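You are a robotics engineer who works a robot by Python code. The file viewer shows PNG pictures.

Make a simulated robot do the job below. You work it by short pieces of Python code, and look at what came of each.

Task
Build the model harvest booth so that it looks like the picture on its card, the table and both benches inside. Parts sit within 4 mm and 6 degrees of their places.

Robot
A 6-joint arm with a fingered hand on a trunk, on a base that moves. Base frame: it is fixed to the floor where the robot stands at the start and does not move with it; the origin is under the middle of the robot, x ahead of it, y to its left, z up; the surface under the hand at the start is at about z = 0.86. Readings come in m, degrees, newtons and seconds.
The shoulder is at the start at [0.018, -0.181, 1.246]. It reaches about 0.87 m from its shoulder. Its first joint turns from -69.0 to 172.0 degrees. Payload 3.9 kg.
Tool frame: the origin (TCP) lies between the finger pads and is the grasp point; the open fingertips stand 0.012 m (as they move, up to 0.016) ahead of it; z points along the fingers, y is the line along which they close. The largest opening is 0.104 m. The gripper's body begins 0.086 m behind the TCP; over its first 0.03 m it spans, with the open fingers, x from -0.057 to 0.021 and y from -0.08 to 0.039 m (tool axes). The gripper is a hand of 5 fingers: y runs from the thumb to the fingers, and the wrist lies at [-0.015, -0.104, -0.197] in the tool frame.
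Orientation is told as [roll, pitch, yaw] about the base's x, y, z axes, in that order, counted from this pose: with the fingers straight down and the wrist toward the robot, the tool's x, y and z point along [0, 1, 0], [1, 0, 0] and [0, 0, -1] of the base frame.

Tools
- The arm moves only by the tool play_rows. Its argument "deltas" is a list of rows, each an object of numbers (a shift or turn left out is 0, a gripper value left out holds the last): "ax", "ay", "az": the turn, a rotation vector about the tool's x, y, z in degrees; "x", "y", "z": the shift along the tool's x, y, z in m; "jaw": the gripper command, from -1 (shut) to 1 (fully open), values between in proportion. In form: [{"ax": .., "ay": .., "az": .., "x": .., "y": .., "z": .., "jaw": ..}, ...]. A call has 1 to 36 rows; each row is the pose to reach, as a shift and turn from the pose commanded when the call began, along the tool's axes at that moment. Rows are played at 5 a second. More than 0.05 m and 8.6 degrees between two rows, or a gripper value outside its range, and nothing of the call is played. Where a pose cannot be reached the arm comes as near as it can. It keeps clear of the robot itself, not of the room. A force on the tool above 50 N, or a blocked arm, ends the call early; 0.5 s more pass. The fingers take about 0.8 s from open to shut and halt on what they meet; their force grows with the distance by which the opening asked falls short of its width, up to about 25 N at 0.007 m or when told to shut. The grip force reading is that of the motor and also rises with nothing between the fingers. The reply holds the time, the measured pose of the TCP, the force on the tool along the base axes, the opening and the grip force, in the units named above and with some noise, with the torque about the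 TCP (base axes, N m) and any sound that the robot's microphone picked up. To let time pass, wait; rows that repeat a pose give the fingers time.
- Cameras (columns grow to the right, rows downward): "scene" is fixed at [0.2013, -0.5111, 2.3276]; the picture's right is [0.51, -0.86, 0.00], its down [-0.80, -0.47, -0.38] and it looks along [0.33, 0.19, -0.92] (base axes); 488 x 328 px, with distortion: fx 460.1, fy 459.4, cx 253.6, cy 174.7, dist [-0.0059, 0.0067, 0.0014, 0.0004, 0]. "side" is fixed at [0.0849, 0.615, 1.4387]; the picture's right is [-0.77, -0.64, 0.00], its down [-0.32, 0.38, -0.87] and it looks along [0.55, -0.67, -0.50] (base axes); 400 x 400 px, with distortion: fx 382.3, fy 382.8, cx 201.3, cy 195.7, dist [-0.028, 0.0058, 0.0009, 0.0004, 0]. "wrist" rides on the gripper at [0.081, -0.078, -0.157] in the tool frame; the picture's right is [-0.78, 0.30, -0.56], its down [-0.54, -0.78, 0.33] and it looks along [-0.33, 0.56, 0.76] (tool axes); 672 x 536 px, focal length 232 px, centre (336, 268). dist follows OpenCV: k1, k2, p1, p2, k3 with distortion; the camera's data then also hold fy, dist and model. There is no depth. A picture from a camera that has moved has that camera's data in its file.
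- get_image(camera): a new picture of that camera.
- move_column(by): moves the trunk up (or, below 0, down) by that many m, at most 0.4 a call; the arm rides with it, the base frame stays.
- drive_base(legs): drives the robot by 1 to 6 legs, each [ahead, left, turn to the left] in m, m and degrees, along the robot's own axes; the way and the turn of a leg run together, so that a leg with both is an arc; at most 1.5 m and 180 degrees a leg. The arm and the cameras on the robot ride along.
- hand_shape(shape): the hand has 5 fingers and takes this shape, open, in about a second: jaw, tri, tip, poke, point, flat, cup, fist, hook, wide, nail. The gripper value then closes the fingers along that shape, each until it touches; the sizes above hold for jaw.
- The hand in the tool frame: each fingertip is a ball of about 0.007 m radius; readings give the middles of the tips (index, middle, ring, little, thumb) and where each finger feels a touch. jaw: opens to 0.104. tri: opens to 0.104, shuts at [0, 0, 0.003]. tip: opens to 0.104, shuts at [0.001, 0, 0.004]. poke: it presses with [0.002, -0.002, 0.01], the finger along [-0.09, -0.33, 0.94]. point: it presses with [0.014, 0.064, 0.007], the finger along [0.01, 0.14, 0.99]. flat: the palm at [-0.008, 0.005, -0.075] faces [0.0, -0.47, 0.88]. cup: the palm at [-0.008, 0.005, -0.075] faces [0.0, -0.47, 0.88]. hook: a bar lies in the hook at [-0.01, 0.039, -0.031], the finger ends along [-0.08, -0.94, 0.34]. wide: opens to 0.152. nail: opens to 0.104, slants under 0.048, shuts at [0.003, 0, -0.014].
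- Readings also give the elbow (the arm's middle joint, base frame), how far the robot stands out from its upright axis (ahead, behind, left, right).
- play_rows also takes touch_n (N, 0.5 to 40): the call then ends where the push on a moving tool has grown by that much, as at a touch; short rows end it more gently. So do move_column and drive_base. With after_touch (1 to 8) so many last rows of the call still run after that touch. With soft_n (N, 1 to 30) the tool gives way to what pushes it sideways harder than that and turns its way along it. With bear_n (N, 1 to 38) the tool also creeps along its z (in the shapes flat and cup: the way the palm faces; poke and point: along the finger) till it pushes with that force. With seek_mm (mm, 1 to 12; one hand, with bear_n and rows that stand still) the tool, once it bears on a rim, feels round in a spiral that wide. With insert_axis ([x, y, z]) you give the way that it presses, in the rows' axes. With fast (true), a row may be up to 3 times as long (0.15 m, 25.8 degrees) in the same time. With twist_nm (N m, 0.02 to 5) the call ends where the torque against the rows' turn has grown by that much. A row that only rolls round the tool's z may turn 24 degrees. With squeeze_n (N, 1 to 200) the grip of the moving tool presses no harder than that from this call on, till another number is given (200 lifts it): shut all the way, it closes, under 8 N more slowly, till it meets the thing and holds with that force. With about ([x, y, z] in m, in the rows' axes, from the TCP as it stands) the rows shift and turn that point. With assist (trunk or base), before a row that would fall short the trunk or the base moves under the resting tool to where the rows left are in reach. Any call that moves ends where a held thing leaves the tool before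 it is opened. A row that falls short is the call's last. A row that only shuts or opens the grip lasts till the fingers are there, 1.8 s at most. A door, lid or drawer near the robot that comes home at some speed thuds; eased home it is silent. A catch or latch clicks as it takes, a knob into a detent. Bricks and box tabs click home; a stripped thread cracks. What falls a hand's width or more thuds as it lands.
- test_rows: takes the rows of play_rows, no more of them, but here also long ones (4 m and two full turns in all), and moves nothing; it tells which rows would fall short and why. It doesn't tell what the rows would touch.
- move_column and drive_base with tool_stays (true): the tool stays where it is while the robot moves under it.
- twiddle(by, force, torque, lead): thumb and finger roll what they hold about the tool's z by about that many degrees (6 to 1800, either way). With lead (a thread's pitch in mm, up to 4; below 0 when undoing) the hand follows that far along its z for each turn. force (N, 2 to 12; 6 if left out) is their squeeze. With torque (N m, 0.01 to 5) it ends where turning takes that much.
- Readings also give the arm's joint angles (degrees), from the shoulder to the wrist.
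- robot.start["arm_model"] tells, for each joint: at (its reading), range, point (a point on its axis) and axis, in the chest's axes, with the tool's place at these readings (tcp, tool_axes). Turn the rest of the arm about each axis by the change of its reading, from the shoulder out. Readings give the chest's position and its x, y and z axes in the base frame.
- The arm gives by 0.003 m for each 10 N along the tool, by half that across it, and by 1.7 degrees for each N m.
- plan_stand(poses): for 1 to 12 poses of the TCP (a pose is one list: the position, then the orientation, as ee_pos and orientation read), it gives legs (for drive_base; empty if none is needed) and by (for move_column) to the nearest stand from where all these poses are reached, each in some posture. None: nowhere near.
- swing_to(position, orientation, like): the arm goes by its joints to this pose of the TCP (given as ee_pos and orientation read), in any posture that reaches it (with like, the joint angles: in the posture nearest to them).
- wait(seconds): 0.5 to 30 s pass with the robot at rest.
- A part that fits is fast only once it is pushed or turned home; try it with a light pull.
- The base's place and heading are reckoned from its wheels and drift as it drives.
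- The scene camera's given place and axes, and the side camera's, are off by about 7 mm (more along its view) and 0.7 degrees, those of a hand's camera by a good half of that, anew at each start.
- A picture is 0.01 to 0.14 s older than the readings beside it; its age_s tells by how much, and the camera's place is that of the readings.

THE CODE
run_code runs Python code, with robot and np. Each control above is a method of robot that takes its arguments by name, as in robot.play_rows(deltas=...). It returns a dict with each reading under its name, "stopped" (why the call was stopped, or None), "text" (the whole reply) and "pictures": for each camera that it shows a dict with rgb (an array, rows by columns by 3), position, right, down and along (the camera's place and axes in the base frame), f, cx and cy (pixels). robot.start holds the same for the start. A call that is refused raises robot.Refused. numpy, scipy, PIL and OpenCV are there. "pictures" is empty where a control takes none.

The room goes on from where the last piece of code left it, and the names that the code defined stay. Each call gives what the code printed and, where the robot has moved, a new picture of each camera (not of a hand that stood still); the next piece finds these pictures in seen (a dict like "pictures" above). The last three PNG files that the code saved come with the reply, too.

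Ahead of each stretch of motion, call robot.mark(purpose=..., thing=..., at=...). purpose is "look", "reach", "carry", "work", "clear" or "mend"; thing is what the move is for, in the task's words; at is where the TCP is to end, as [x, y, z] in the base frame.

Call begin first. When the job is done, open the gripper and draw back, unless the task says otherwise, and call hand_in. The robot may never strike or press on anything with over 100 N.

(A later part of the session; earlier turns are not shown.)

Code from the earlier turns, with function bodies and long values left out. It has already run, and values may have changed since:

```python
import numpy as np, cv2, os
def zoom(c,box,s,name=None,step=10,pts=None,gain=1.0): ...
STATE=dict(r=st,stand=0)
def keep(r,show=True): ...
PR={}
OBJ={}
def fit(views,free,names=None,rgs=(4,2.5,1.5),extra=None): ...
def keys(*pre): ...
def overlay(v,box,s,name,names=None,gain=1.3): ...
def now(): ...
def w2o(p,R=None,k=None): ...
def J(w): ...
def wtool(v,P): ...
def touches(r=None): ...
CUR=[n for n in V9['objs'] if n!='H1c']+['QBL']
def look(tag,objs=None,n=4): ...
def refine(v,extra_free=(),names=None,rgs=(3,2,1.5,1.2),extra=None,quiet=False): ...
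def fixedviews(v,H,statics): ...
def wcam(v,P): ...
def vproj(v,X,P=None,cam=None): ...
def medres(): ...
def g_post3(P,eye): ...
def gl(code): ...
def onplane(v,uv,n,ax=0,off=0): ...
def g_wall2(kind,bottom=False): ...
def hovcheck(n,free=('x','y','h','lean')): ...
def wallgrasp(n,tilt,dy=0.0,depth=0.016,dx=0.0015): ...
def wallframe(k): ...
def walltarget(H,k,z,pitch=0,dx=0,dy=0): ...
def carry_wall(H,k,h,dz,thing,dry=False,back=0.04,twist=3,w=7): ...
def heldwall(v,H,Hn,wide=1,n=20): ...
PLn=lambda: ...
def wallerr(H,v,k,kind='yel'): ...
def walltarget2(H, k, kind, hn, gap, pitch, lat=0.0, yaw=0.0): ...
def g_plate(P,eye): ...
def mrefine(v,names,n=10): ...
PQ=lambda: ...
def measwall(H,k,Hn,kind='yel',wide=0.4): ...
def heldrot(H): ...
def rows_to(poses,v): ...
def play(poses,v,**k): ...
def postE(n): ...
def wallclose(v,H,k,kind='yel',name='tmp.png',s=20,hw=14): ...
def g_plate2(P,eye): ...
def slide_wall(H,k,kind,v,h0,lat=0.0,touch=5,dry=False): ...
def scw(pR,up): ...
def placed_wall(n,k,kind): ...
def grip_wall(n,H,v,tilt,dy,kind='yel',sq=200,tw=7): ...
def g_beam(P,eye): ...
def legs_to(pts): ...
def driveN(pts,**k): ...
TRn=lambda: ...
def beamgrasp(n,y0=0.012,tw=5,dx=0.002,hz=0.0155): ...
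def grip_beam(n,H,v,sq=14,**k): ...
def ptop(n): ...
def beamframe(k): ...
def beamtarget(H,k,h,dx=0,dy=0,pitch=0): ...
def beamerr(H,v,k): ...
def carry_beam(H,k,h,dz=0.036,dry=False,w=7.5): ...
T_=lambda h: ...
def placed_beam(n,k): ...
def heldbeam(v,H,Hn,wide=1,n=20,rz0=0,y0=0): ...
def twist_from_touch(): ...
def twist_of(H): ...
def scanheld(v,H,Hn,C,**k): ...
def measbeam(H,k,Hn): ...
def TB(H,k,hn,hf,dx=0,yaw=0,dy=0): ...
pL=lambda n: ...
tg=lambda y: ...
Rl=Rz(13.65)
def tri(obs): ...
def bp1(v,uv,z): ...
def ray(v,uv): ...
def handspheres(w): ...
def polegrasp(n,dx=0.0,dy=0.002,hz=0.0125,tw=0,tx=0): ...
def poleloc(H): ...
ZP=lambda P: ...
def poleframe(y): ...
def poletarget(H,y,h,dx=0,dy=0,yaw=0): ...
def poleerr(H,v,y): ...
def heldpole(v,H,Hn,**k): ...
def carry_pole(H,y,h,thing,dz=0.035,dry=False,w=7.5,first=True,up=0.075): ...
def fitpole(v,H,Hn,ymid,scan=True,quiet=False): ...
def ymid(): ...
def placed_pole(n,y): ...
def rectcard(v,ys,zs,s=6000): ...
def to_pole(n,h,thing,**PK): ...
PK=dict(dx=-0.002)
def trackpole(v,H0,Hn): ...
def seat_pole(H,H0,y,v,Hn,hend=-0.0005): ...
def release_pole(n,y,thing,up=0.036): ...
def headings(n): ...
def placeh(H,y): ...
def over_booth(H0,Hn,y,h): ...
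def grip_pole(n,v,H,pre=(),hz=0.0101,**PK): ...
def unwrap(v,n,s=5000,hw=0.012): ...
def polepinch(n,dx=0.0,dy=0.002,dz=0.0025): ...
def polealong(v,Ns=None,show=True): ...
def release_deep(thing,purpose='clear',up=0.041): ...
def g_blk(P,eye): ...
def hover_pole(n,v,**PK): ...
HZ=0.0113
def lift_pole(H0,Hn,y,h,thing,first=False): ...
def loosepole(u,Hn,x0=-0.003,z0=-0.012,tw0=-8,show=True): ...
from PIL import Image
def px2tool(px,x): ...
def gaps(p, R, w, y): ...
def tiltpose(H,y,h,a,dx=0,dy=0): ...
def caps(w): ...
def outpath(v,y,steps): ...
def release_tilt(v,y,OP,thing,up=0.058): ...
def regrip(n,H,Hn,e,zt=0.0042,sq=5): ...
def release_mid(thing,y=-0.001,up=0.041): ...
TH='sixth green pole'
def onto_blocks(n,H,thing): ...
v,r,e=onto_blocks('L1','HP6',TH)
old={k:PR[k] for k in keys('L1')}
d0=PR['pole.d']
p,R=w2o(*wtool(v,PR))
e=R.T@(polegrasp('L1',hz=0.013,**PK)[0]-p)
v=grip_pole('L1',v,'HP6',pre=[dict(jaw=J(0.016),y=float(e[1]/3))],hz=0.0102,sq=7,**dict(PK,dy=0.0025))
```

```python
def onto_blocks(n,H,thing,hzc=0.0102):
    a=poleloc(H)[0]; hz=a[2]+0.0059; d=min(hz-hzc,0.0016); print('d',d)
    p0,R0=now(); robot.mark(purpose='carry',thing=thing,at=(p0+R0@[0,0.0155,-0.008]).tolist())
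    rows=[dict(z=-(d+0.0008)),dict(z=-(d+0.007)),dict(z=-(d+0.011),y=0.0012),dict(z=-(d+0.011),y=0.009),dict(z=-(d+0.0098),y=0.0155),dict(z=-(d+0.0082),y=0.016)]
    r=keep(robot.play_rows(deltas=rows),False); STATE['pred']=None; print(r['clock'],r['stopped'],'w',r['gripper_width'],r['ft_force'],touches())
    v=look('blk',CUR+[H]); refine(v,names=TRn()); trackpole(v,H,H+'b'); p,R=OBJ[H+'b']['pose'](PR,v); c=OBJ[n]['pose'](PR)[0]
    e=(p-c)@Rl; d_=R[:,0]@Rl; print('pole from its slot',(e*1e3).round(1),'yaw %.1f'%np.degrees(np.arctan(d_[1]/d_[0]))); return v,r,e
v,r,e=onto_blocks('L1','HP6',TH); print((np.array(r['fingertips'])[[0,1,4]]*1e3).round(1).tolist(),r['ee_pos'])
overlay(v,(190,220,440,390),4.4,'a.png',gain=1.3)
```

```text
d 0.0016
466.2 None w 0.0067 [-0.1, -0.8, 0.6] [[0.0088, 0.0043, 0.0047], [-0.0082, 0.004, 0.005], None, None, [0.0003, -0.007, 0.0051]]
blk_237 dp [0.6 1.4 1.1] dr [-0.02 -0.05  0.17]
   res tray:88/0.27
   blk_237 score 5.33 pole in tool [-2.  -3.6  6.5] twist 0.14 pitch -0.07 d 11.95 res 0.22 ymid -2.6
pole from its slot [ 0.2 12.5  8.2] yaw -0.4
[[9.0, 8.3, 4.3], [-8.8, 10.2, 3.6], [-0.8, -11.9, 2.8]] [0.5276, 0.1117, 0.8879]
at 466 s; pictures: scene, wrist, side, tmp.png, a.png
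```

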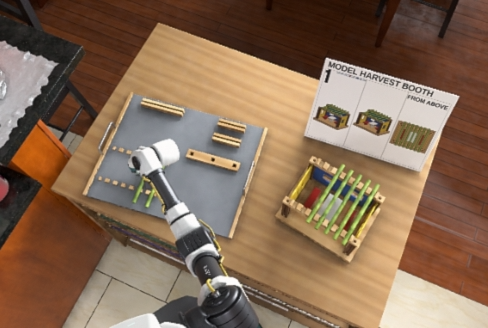

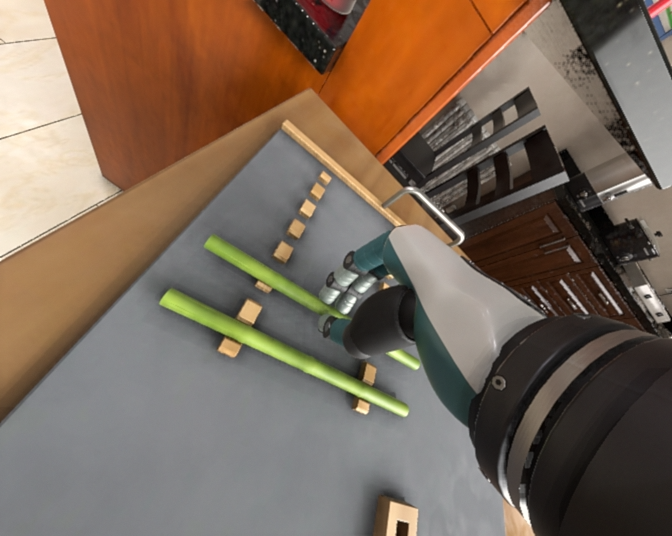

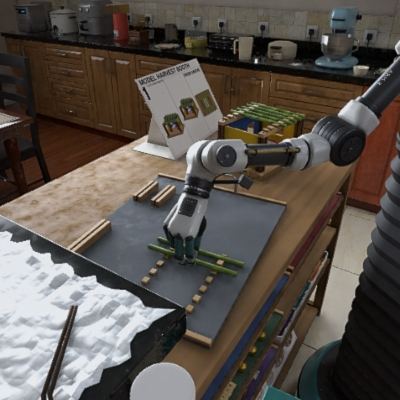

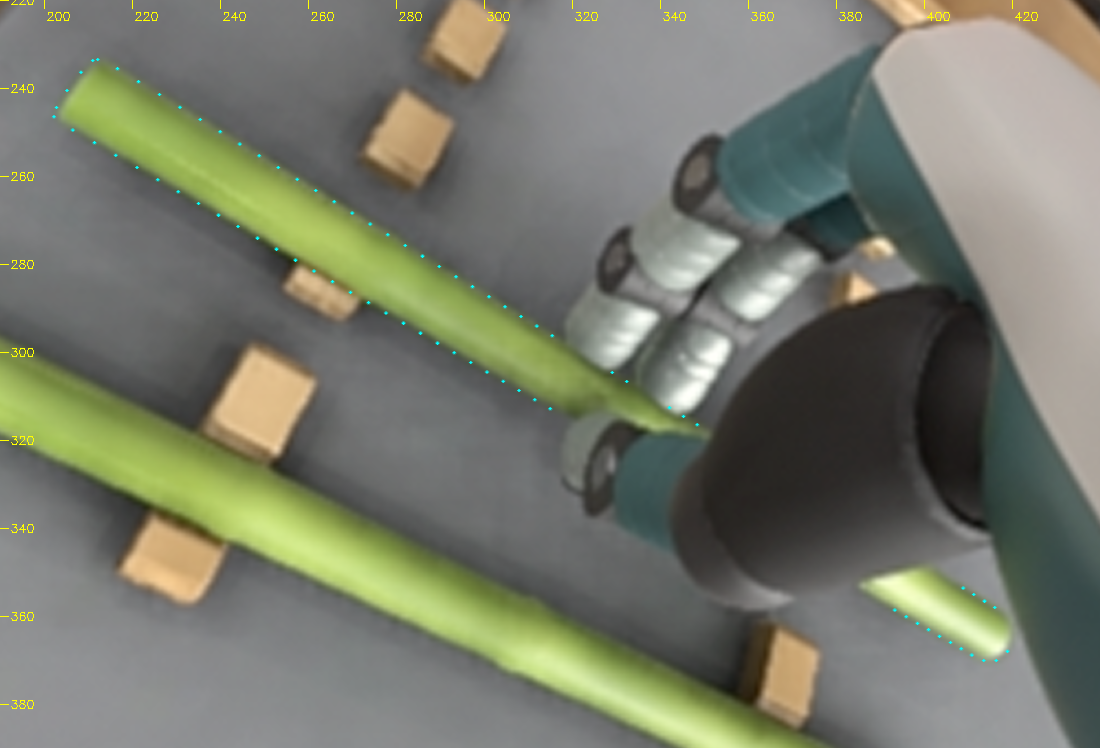

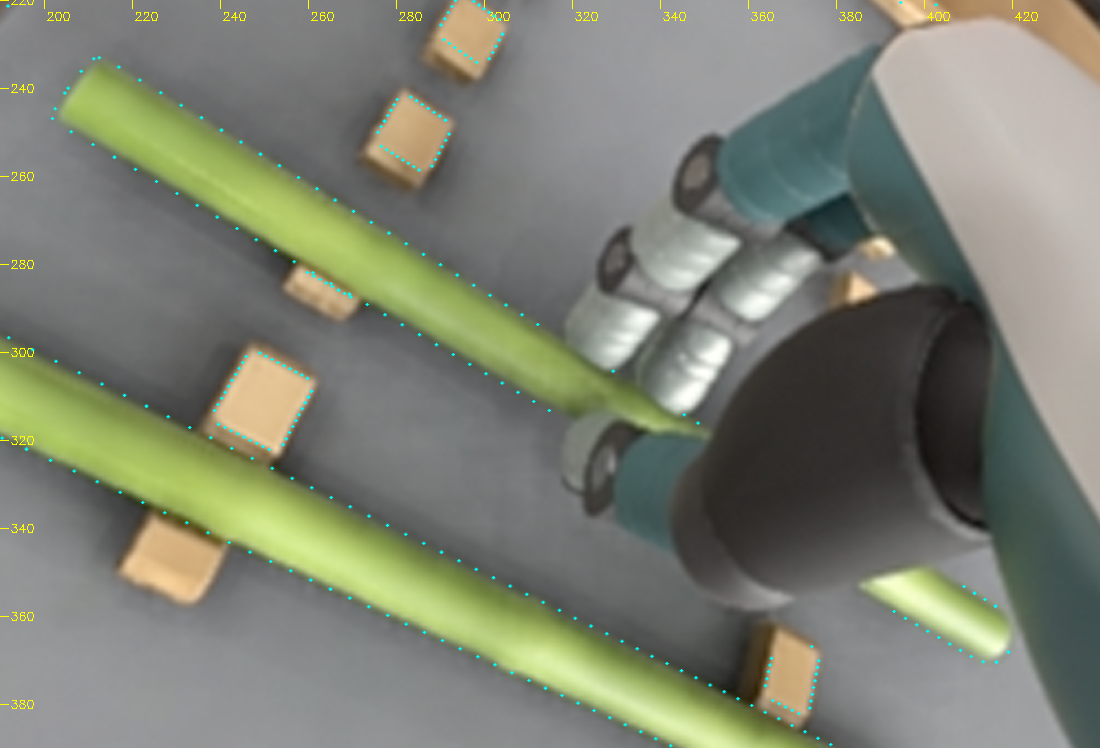

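```python
robot.mark(purpose='reach',thing=TH,at=(now()[0]-[0,0,0.0026]).tolist())
v=regrip('L1','HP6','HQ6',e,zt=0.0041); placeh('HQ6',0.06)
```

```text
dz 0.0025949421914564265
468.5 None [0.5289, 0.1101, 0.8845] w 0.0054 gf 5.4 [0.3, 0.5, -0.4] [[0.0096, 0.0055, 0.0041], [-0.0087, 0.0046, 0.0038], None, None, [0.0001, -0.0064, 0.0037]]
[[9.2, 11.5, 4.4], [-9.4, 11.3, 4.3], [-0.8, -11.9, 2.8]]
grip2_238 dp [0.5 1.5 0.7] dr [-0.03 -0.04  0.11]
   res tray:89/0.28
   grip2_238 score 5.37 pole in tool [-3.1 -2.2  3.5] twist 0.15 pitch 0.02 d 12.14 res 0.19 ymid -1.7
[(23, (0.075, 11)), (26, (0.075, 12)), (29, (0.072, 15)), (32, (0.068, 19)), (35, (0.061, 24)), (38, (0.052, 31)), (41, (0.039, 41)), (44, (0.014, 50))]
at 468 s; pictures: scene, wrist, side, tmp.png
```

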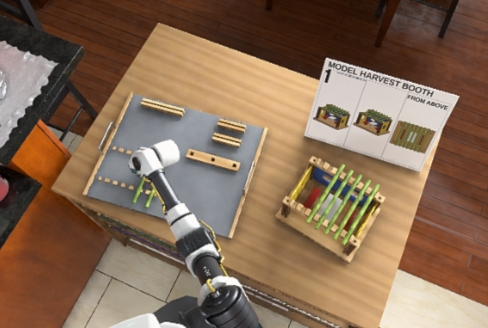

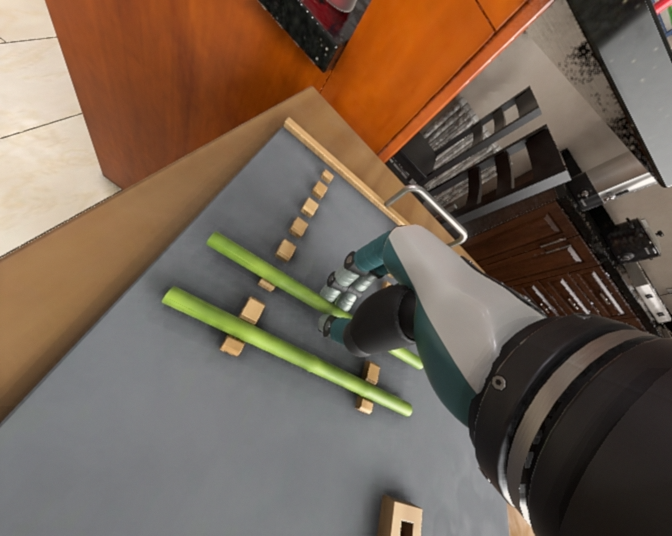

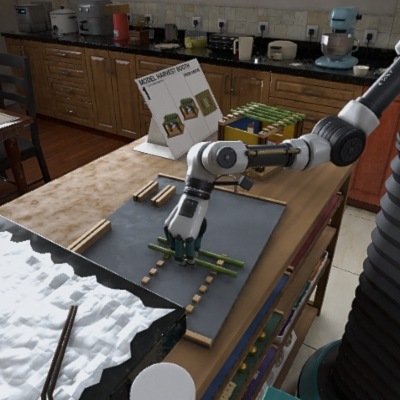

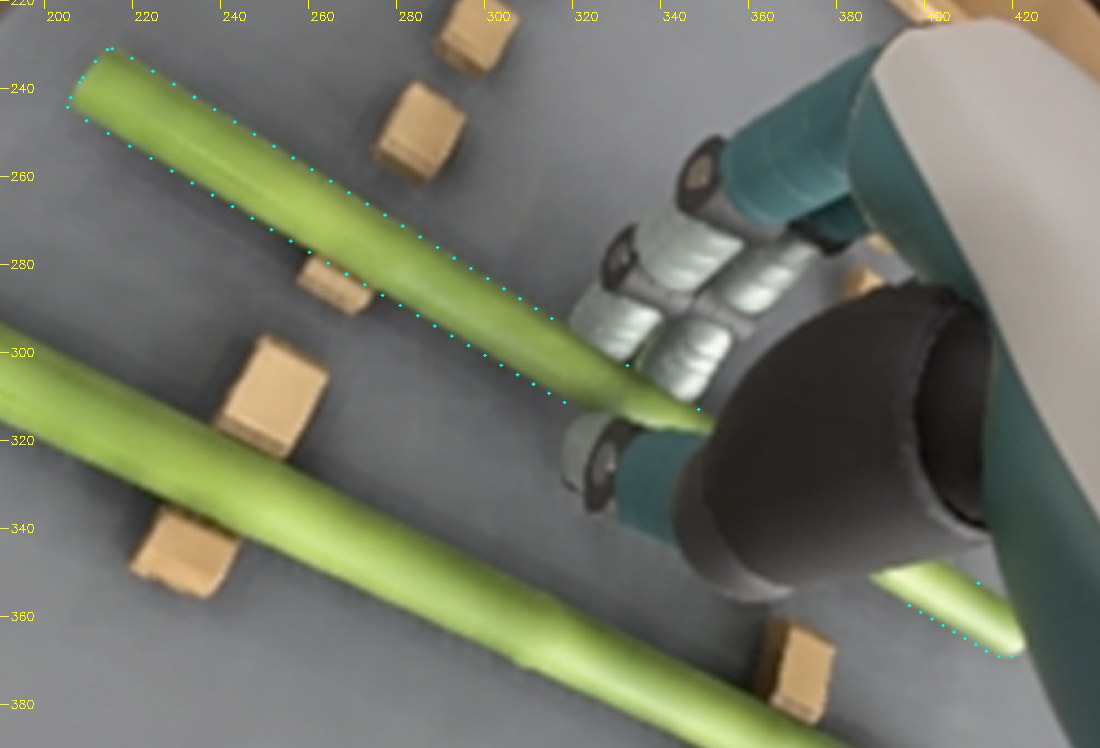

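```python
def lift_pole(H0,Hn,y,h,thing,first=False):
    u=carry_pole(H0,y,h,thing,up=0.06,first=first); s_,res=trackpole(u,H0,Hn); a,tw,pt=poleloc(Hn); T=touches(); print((np.array(STATE['r']['fingertips'])[[0,1,4]]*1e3).round(1).tolist())
    assert s_>3.3 and abs(tw)<5 and -0.0045<a[1]<0.002 and 0.002<np.mean([T[i][2] for i in (0,1,4)])<0.0046
    return u
u=lift_pole('HQ6','HR6',0.06,36,TH,first=True)
v=over_booth('HR6','HS6',0.06,36); print(touches())
```

```text
clear: hand-L0 46mm@4, held-L0 49mm@4, held-LK 51mm@4, hand-tray 55mm@4
   base gap 0.030   clear: hand-QP4 27mm@24, held-QMB 29mm@23, held-QMF 29mm@23, held-QP4 34mm@24
rows 14 err 0.0000 sv 0.059 margin 25 maxdq 7 elbowz 1.092 W1z 1.110 qend [ 25.  52.  88.  80. -90. -47.]
   test: every row is in reach
rows 14 err 0.0000 sv 0.059 margin 25 maxdq 7 elbowz 1.092 W1z 1.110 qend [ 25.  52.  88.  80. -90. -47.]
  t 471.8 stop:  F [0.1, 0.1, -0.6] w 0.0054 gf 4.7 miss [ 2.  -0.1  1.7] [0.19 0.06 0.16] []
[[0.0097, 0.0047, 0.0043], [-0.009, 0.0049, 0.003], None, None, [-0.0001, -0.0067, 0.0028]]
   car_239 score 5.12 pole in tool [-3.4 -1.8  3.5] twist -0.89 pitch 0.02 d 11.00 res 0.27 ymid -1.8
[[9.2, 11.5, 4.4], [-9.4, 11.3, 4.3], [-0.8, -11.9, 2.8]]
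   base gap 0.030   clear: hand-QP4 28mm@24, held-QMF 30mm@24, held-QMB 30mm@23, held-QP4 34mm@24
stopped: None | clock=473.8 ee_pos=[0.7223, -0.4349, 1.0563] orient=[-0.1, -0.1, 86.9] ft_for=[0.4, -0.8, -0.4] torque=[0.0, -0.02, 0.0] grippe=0.007 grasp_=5.4 joint=[25.8, 51.2, 0.0, 88.4, 79.2, -90.2, -46.5] robot=[0.0821, -0.3533, 35.3]
    touch: [[0.0078, 0.0046, 0.004], [-0.0089, 0.0055, 0.0041], -, -, [-0.0001, -0.0062, 0.0028]]
st37.x -1.69±1.03; st37.y 2.63±1.01; st37.h 0.32±0.10; v_st_240.z 0.57±0.06
   res plate:49/0.18 tray:286/0.58 QBL:1/1.52 QBR:23/0.17 QFL:4/0.32 QB1:59/0.54 QB2:102/0.46 QTB:83/0.34 QWR:54/0.15 QWL:115/0.20 QWB:101/0.38 QMB:199/0.27 QMF:513/0.54 QP0:72/0.99 QP1:113/0.90 QP2:123/0.64 QP3:122/0.84 QP4:101/0.49
st_240 dp [0.  0.1 0.7] dr [ 0.17 -0.02  0.02]
   res plate:49/0.34 tray:286/0.67 QBL:1/1.40 QBR:22/0.20 QFL:4/0.38 QB1:44/0.28 QB2:102/0.46 QTB:77/0.39 QWR:54/0.11 QWL:115/0.19 QWB:99/0.30 QMB:194/0.26 QMF:486/0.53 QP0:70/1.05 QP1:102/0.71 QP2:121/0.64 QP3:115/0.86 QP4:98/0.47
   st_240 score 3.99 pole in tool [-3.4 -1.8  3.5] twist -1.79 pitch 0.03 d 11.30 res 0.18 ymid -1.8
along 3.77; front (y,h) [-11.74  36.18] back [-7.73 36.12]
[[0.0078, 0.0046, 0.004], [-0.0089, 0.0055, 0.0041], None, None, [-0.0001, -0.0062, 0.0028]]
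at 474 s; pictures: scene, wrist, side, tmp.png, a.png
```

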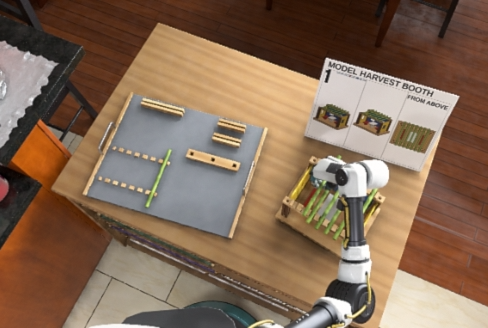

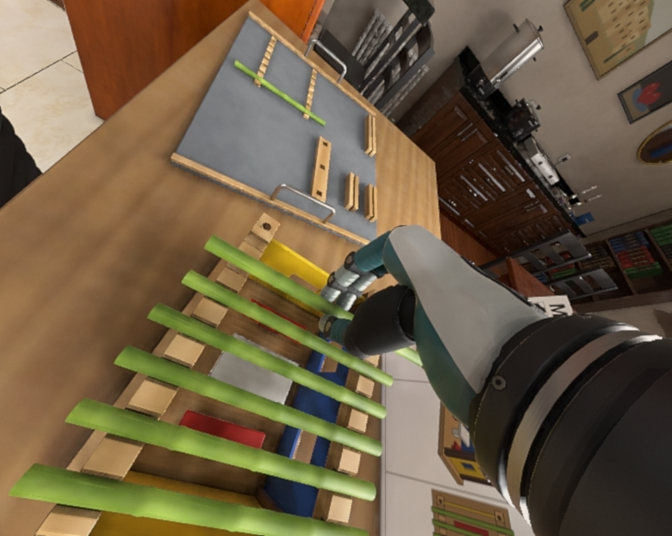

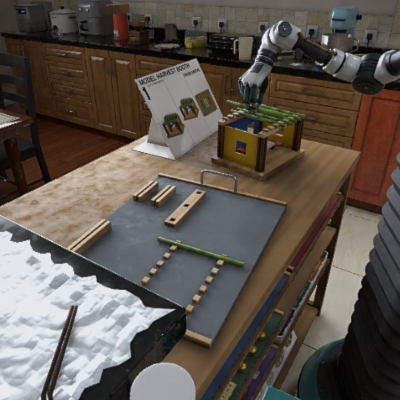

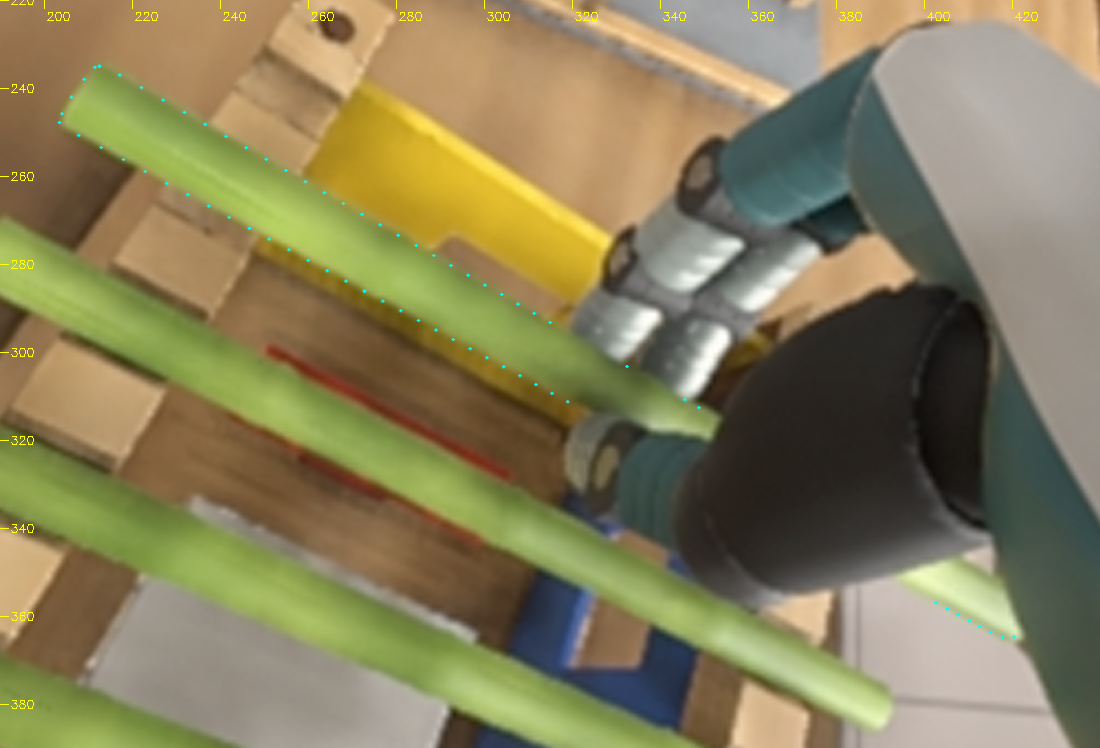

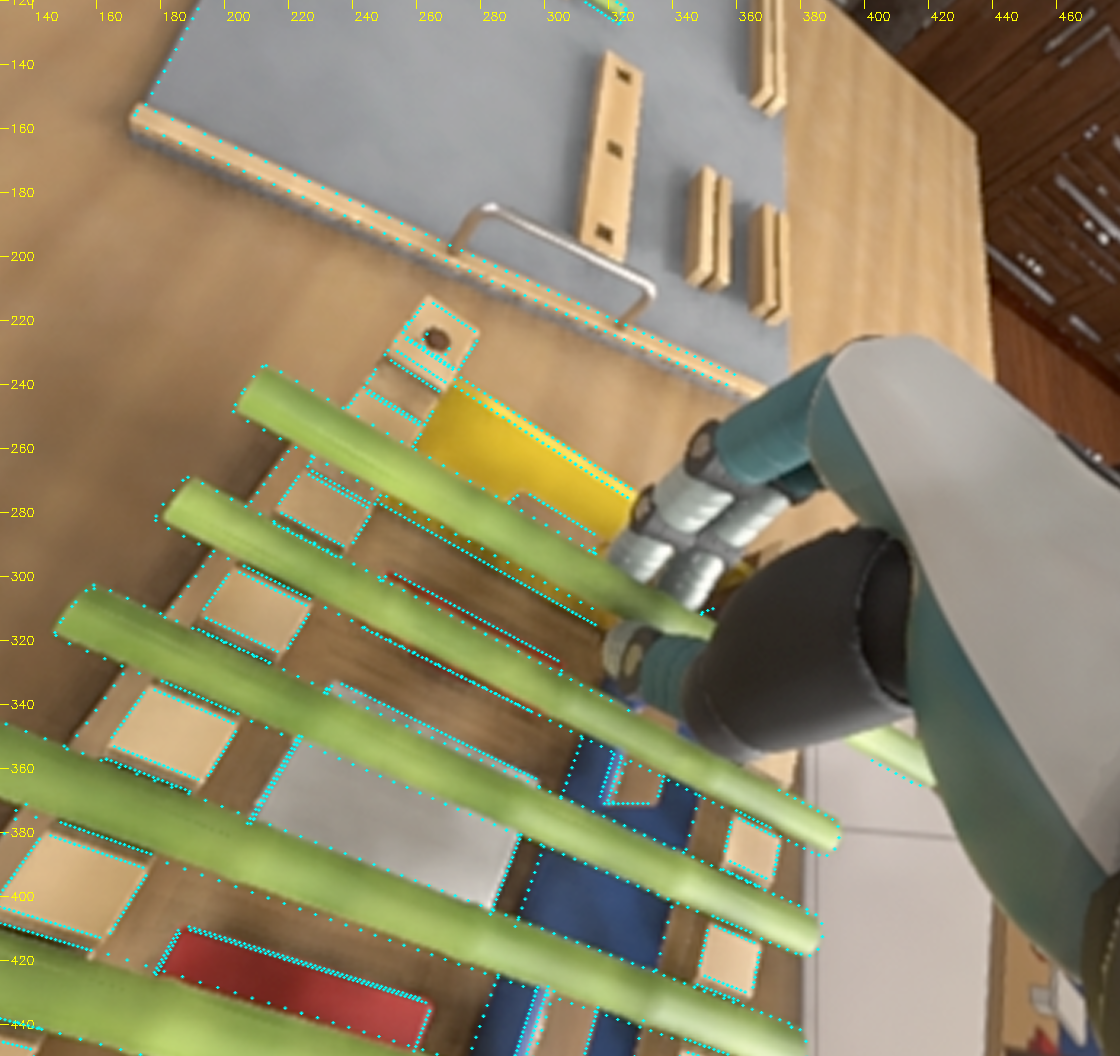

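```python
sv_=fixedviews(v,'HS6',[])[0]; overlay(sv_,(205,85,305,135),11,'b.png',gain=1.6)
Image.fromarray(zoom(sv_,(205,85,305,135),11,gain=1.6)).save('c.png')
```

```text
at 474 s; pictures: b.png, c.png
```

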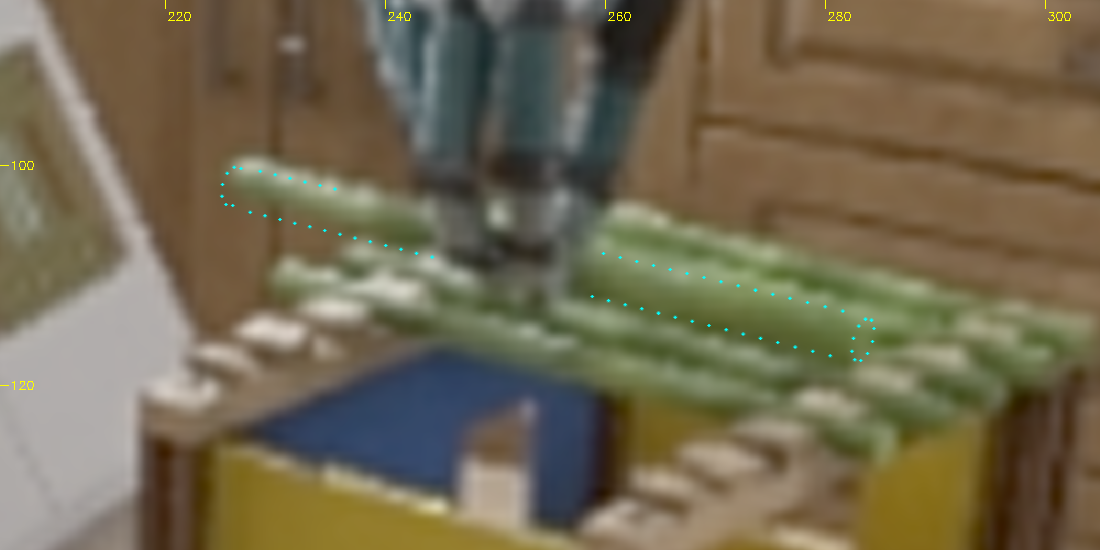

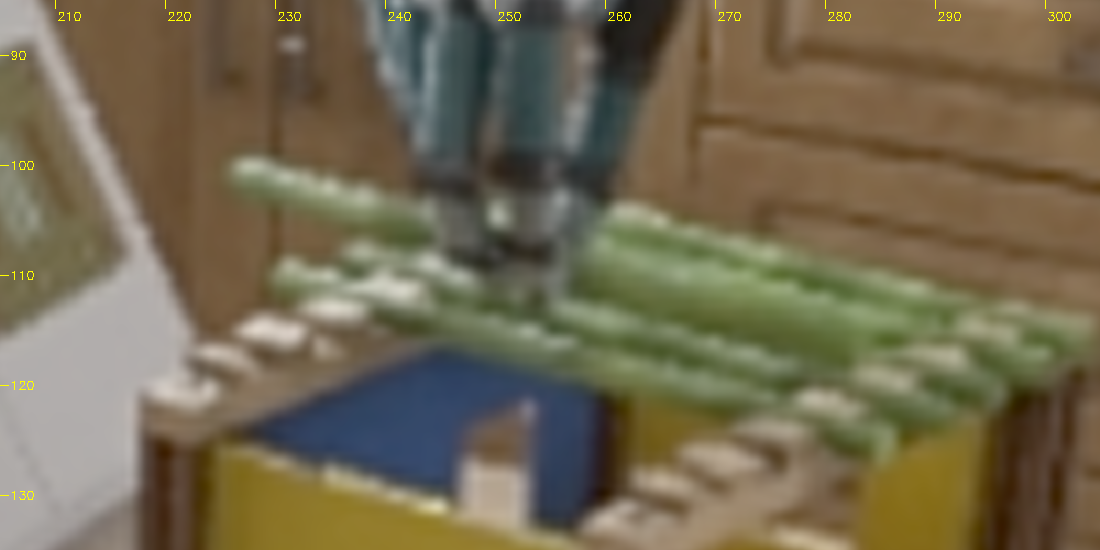

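```python
v,c,o=seat_pole('HS6','HS6',0.06,v,'HT6',hend=0.0)
p,R=wtool(v,PR); print(gaps(p,R,0.0085,0.06).round(1)); overlay(v,(150,190,440,400),4,'a.png',names=['HT6','QP4','QMF','QMB'])
OP=outpath(v,0.06,[(0.016,0),(0.016,0.002),(0.016,0.006)])
```

```text
clear: hand-QP4 6mm@7, hand-QMB 31mm@7, hand-QP3 32mm@7, hand-QWL 36mm@7
rows 8 err 0.0001 sv 0.060 margin 25 maxdq 1 elbowz 1.155 W1z 1.246 qend [ 23.  48.  87.  75. -87. -48.]
  t 476.0 stop:  F [-0.5, 0.5, 0.7] w 0.0063 gf 4.4 miss [0.5 0.1 0.2] [-0.03 -0.08  0.06] []
[[0.0086, 0.0049, 0.0041], [-0.0085, 0.0053, 0.0038], None, None, [-0.0013, -0.0066, 0.0031]]
seat_243 dp [-1.1  0.4  0.1] dr [0.17 0.13 0.2 ]
   res QBR:14/0.39 QFL:13/0.42 QB1:35/0.19 QB2:171/0.57 QTB:138/0.32 QWR:51/0.12 QWL:99/0.32 QWB:136/0.31 QMB:183/0.26 QMF:508/0.58 QP1:87/0.66 QP2:128/0.63 QP3:91/0.53 QP4:96/0.52
   seat_243 score 3.95 pole in tool [-3.6 -2.2  3.6] twist -1.69 pitch 0.02 d 11.93 res 0.36 ymid -2.2
along -0.41; front (y,h) [-0.11  0.34] back [0.35 0.16]
[ 4.8 -3.1  1.2]
0.016 0 -0.4 [1.6 1.  4.6]
0.016 0.002 -0.8 [2.5 1.8 4.3]
0.016 0.006 -0.8 [4.9 3.3 5.2]
at 476 s; pictures: scene, wrist, side, tmp.png, a.png
```

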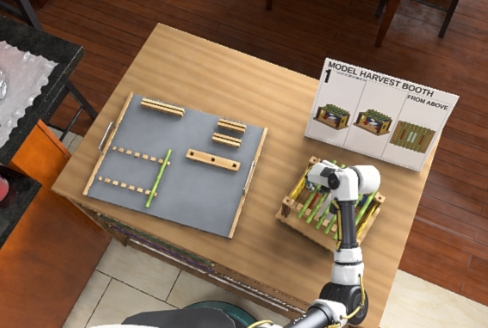

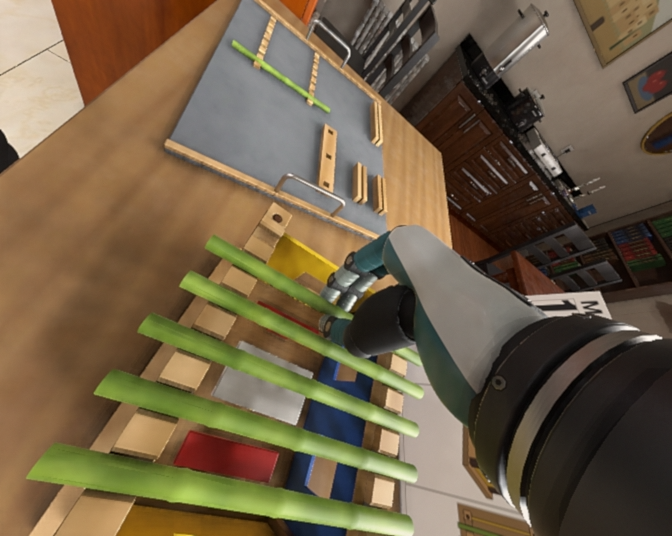

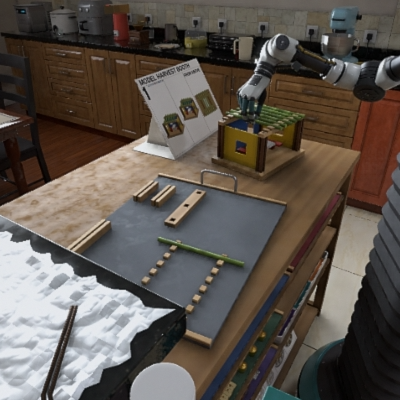

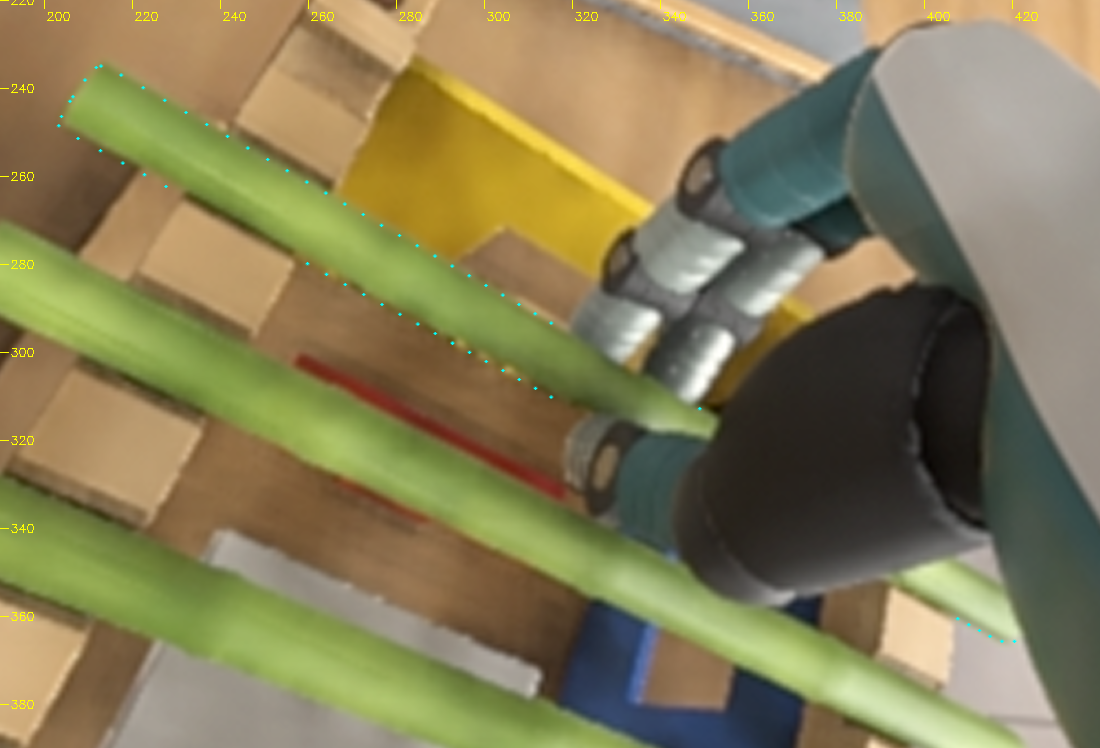

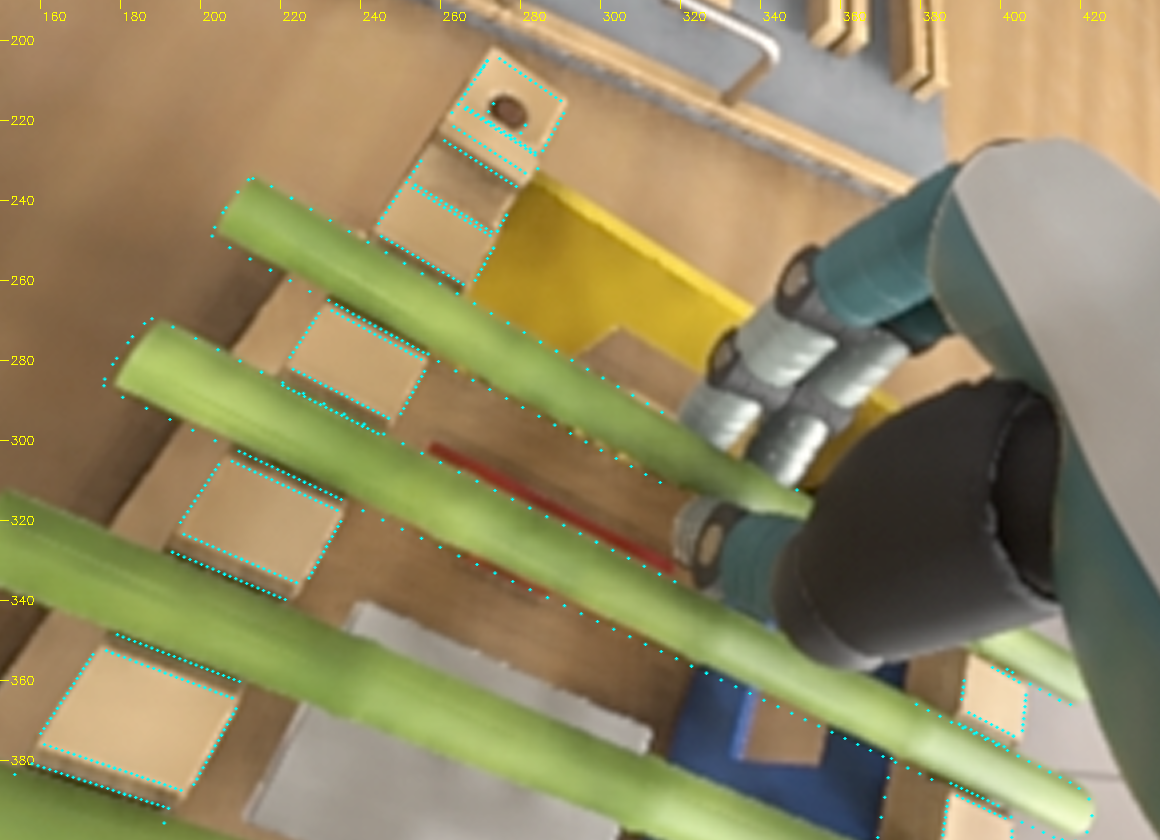

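```python
placed_pole('QP5',0.06); v=release_mid(TH,y=0.0002); headings('L0')
```

```text
478.3 None 0.0155 [0.9, 0.4, 0.4] [None, None, None, None, None] [[9.3, 15.1, 4.5], [-9.1, 15.0, 4.1], [0.1, -16.0, 2.8]]
rel_244 dp [-1.8 -0.4  0.6] dr [ 0.24 -0.03  0.1 ]
   res QBL:2/0.77 QBR:28/0.26 QFL:14/0.43 QB1:42/0.15 QB2:110/0.55 QTB:115/0.23 QWR:106/0.33 QWL:109/0.30 QWB:111/0.36 QMB:182/0.26 QMF:495/0.54
   res QBL:2/0.68 QBR:28/0.43 QFL:14/0.52 QB1:42/0.12 QB2:110/0.53 QTB:115/0.19 QWB:111/0.54 QMF:509/0.44 QMB:177/0.25 QWR:107/0.35 QWL:110/0.38 QP0:48/0.27 QP1:129/0.44 QP2:136/0.51 QP3:123/0.56 QP4:119/0.71 QP5:69/0.78
   QP0 along 2.2±0.2 side -0.1 up 0.0 yaw 0.1
   QP1 along 0.5±0.3 side -0.3 up 0.1 yaw -0.1
   QP2 along 0.7±0.4 side -0.4 up 0.1 yaw 0.4
   QP3 along -1.4±0.5 side -0.0 up 0.0 yaw 0.1
   QP4 along 0.9±0.6 side 0.1 up 0.1 yaw -0.1
   QP5 along -1.0±0.9 side -0.2 up -0.0 yaw 0.1
L0 [(48, (0.048, 14)), (52, (0.062, 18)), (56, (0.073, 22)), (60, (0.082, 26)), (64, (0.088, 31)), (68, (0.092, 36)), (72, (0.093, 41)), (76, (0.092, 46)), (80, (0.088, 49)), (84, (0.083, 54)), (88, (0.075, 52)), (92, (0.064, 49))]
at 478 s; pictures: scene, wrist, side, b.png, a.png
```

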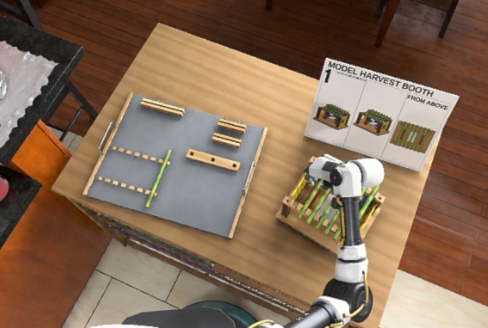

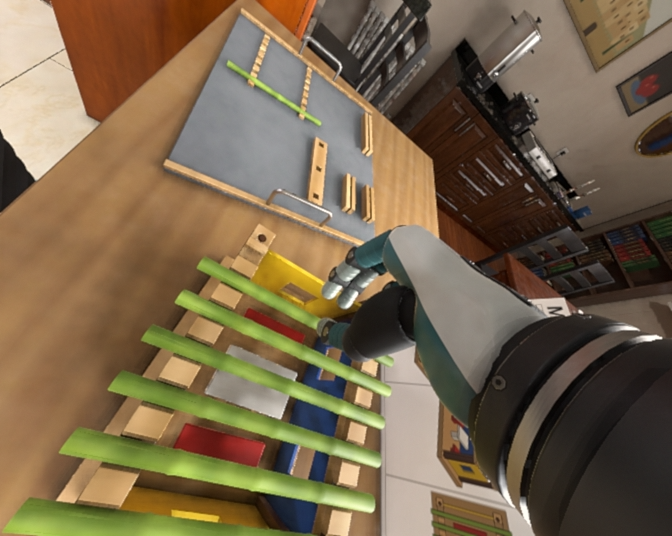

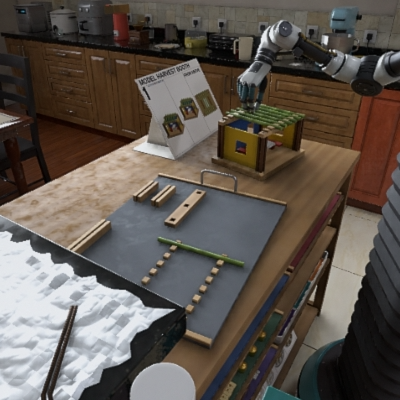

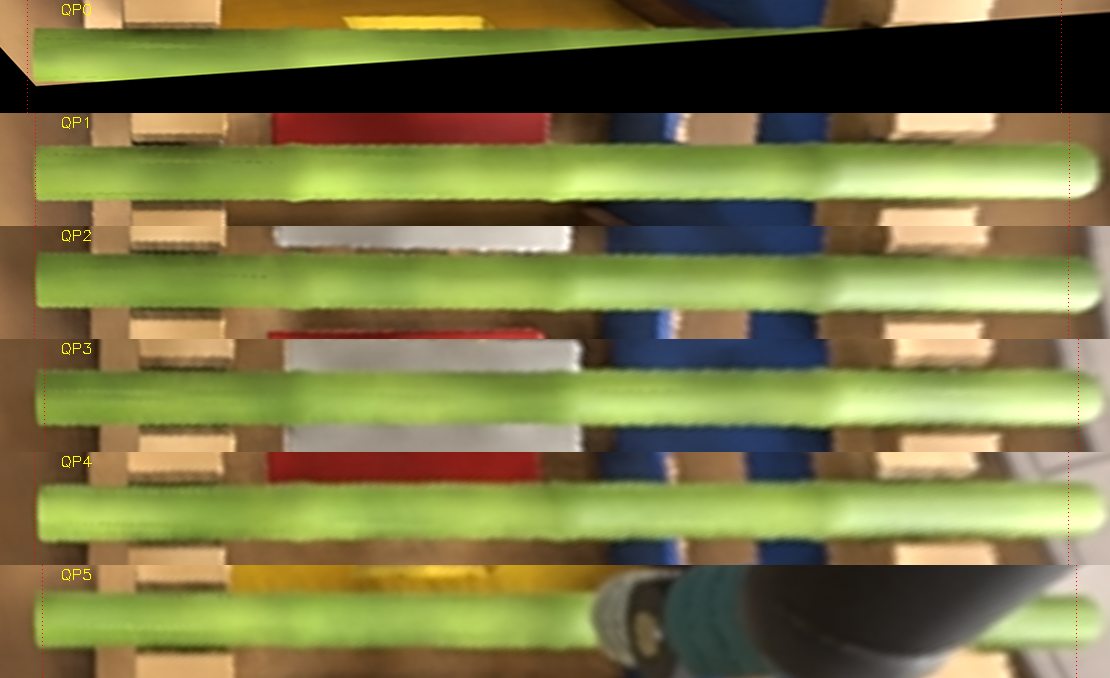

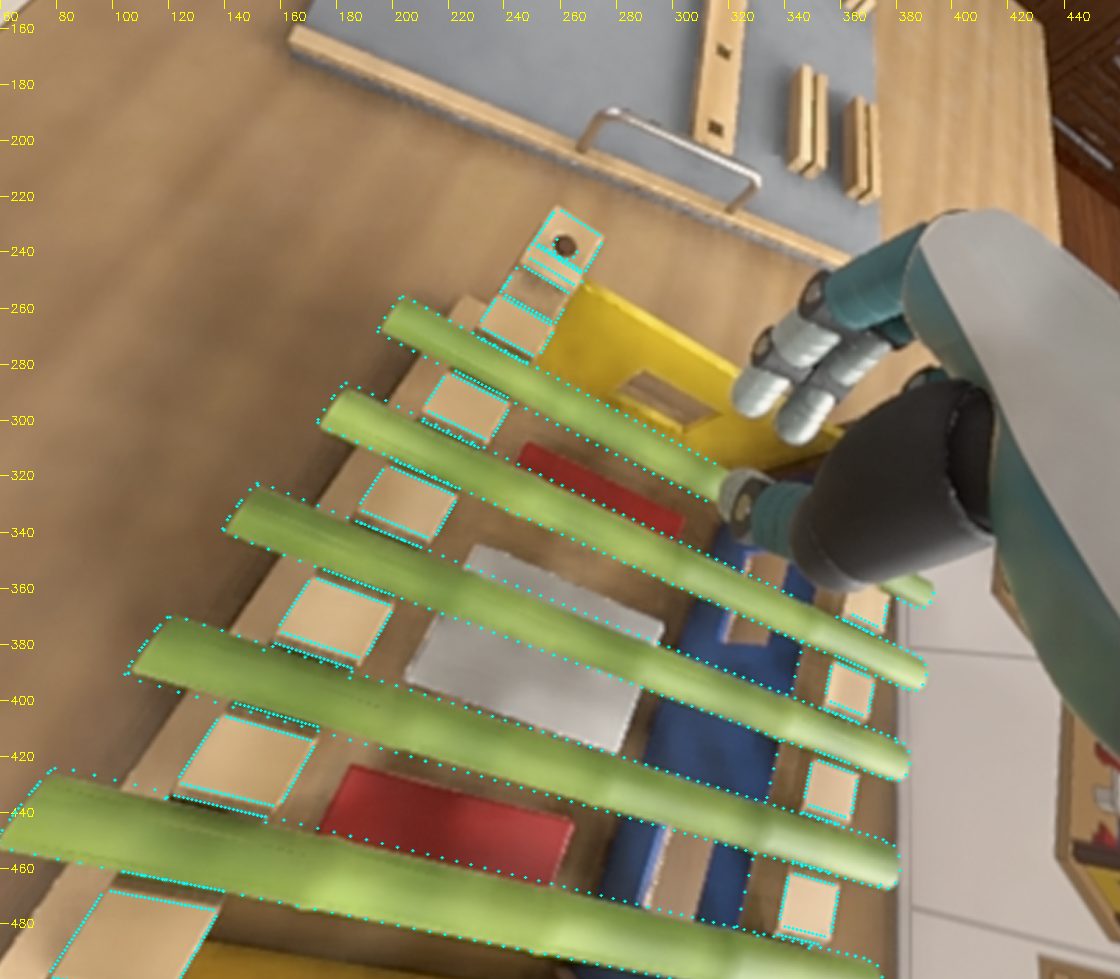

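```python
TH='seventh green pole'
v=to_pole('L0',60,TH,**PK)
v=hover_pole('L0',v,**PK)
```

```text
base gap 0.032   clear: hand-QP5 28mm@1, hand-QP4 30mm@0, hand-QP3 48mm@0, hand-QWL 51mm@3
stopped: None | clock=480.1 ee_pos=[0.6928, -0.1577, 1.0613] orient=[0.0, 0.3, 109.6] ft_for=[-1.2, 0.5, 0.2] torque=[-0.02, -0.01, 0.0] grippe=0.0155 grasp_=0.0 joint=[26.0, 50.0, 0.0, 90.5, 77.2, -90.5, -43.4] robot=[0.0824, -0.3518, 59.4]
st38.x -1.13±1.04; st38.y 5.83±1.02; st38.h 0.33±0.10; v_st_245.z 1.50±0.26
   res plate:90/0.26 tray:304/0.33 QFL:86/0.07
   clear: hand-L0 20mm@13, hand-tray 27mm@13, hand-tabletop 32mm@13, hand-LK 42mm@13
rows 14 err 0.0000 sv 0.062 margin 23 maxdq 6 elbowz 1.090 W1z 1.130 qend [ 35.   3.  68.  29. -76. -45.]
  t 483.1 stop:  F [0.1, 0.8, 0.0] w 0.0168 gf 0.1 miss [ 0.   1.  -1.2] [-0.06 -0.01 -0.1 ] []
[[8.8, 16.6, 3.8], [-9.4, 15.7, 3.9], [0.4, -17.3, 3.3]]
hov_246 dp [-0.4  0.7  0.3] dr [-0.02 -0.01  0.05]
   res tray:103/0.27
grasp point in tool [ 0.1 -1.7 25.1]
at 483 s; pictures: scene, wrist, side, b.png, a.png
```

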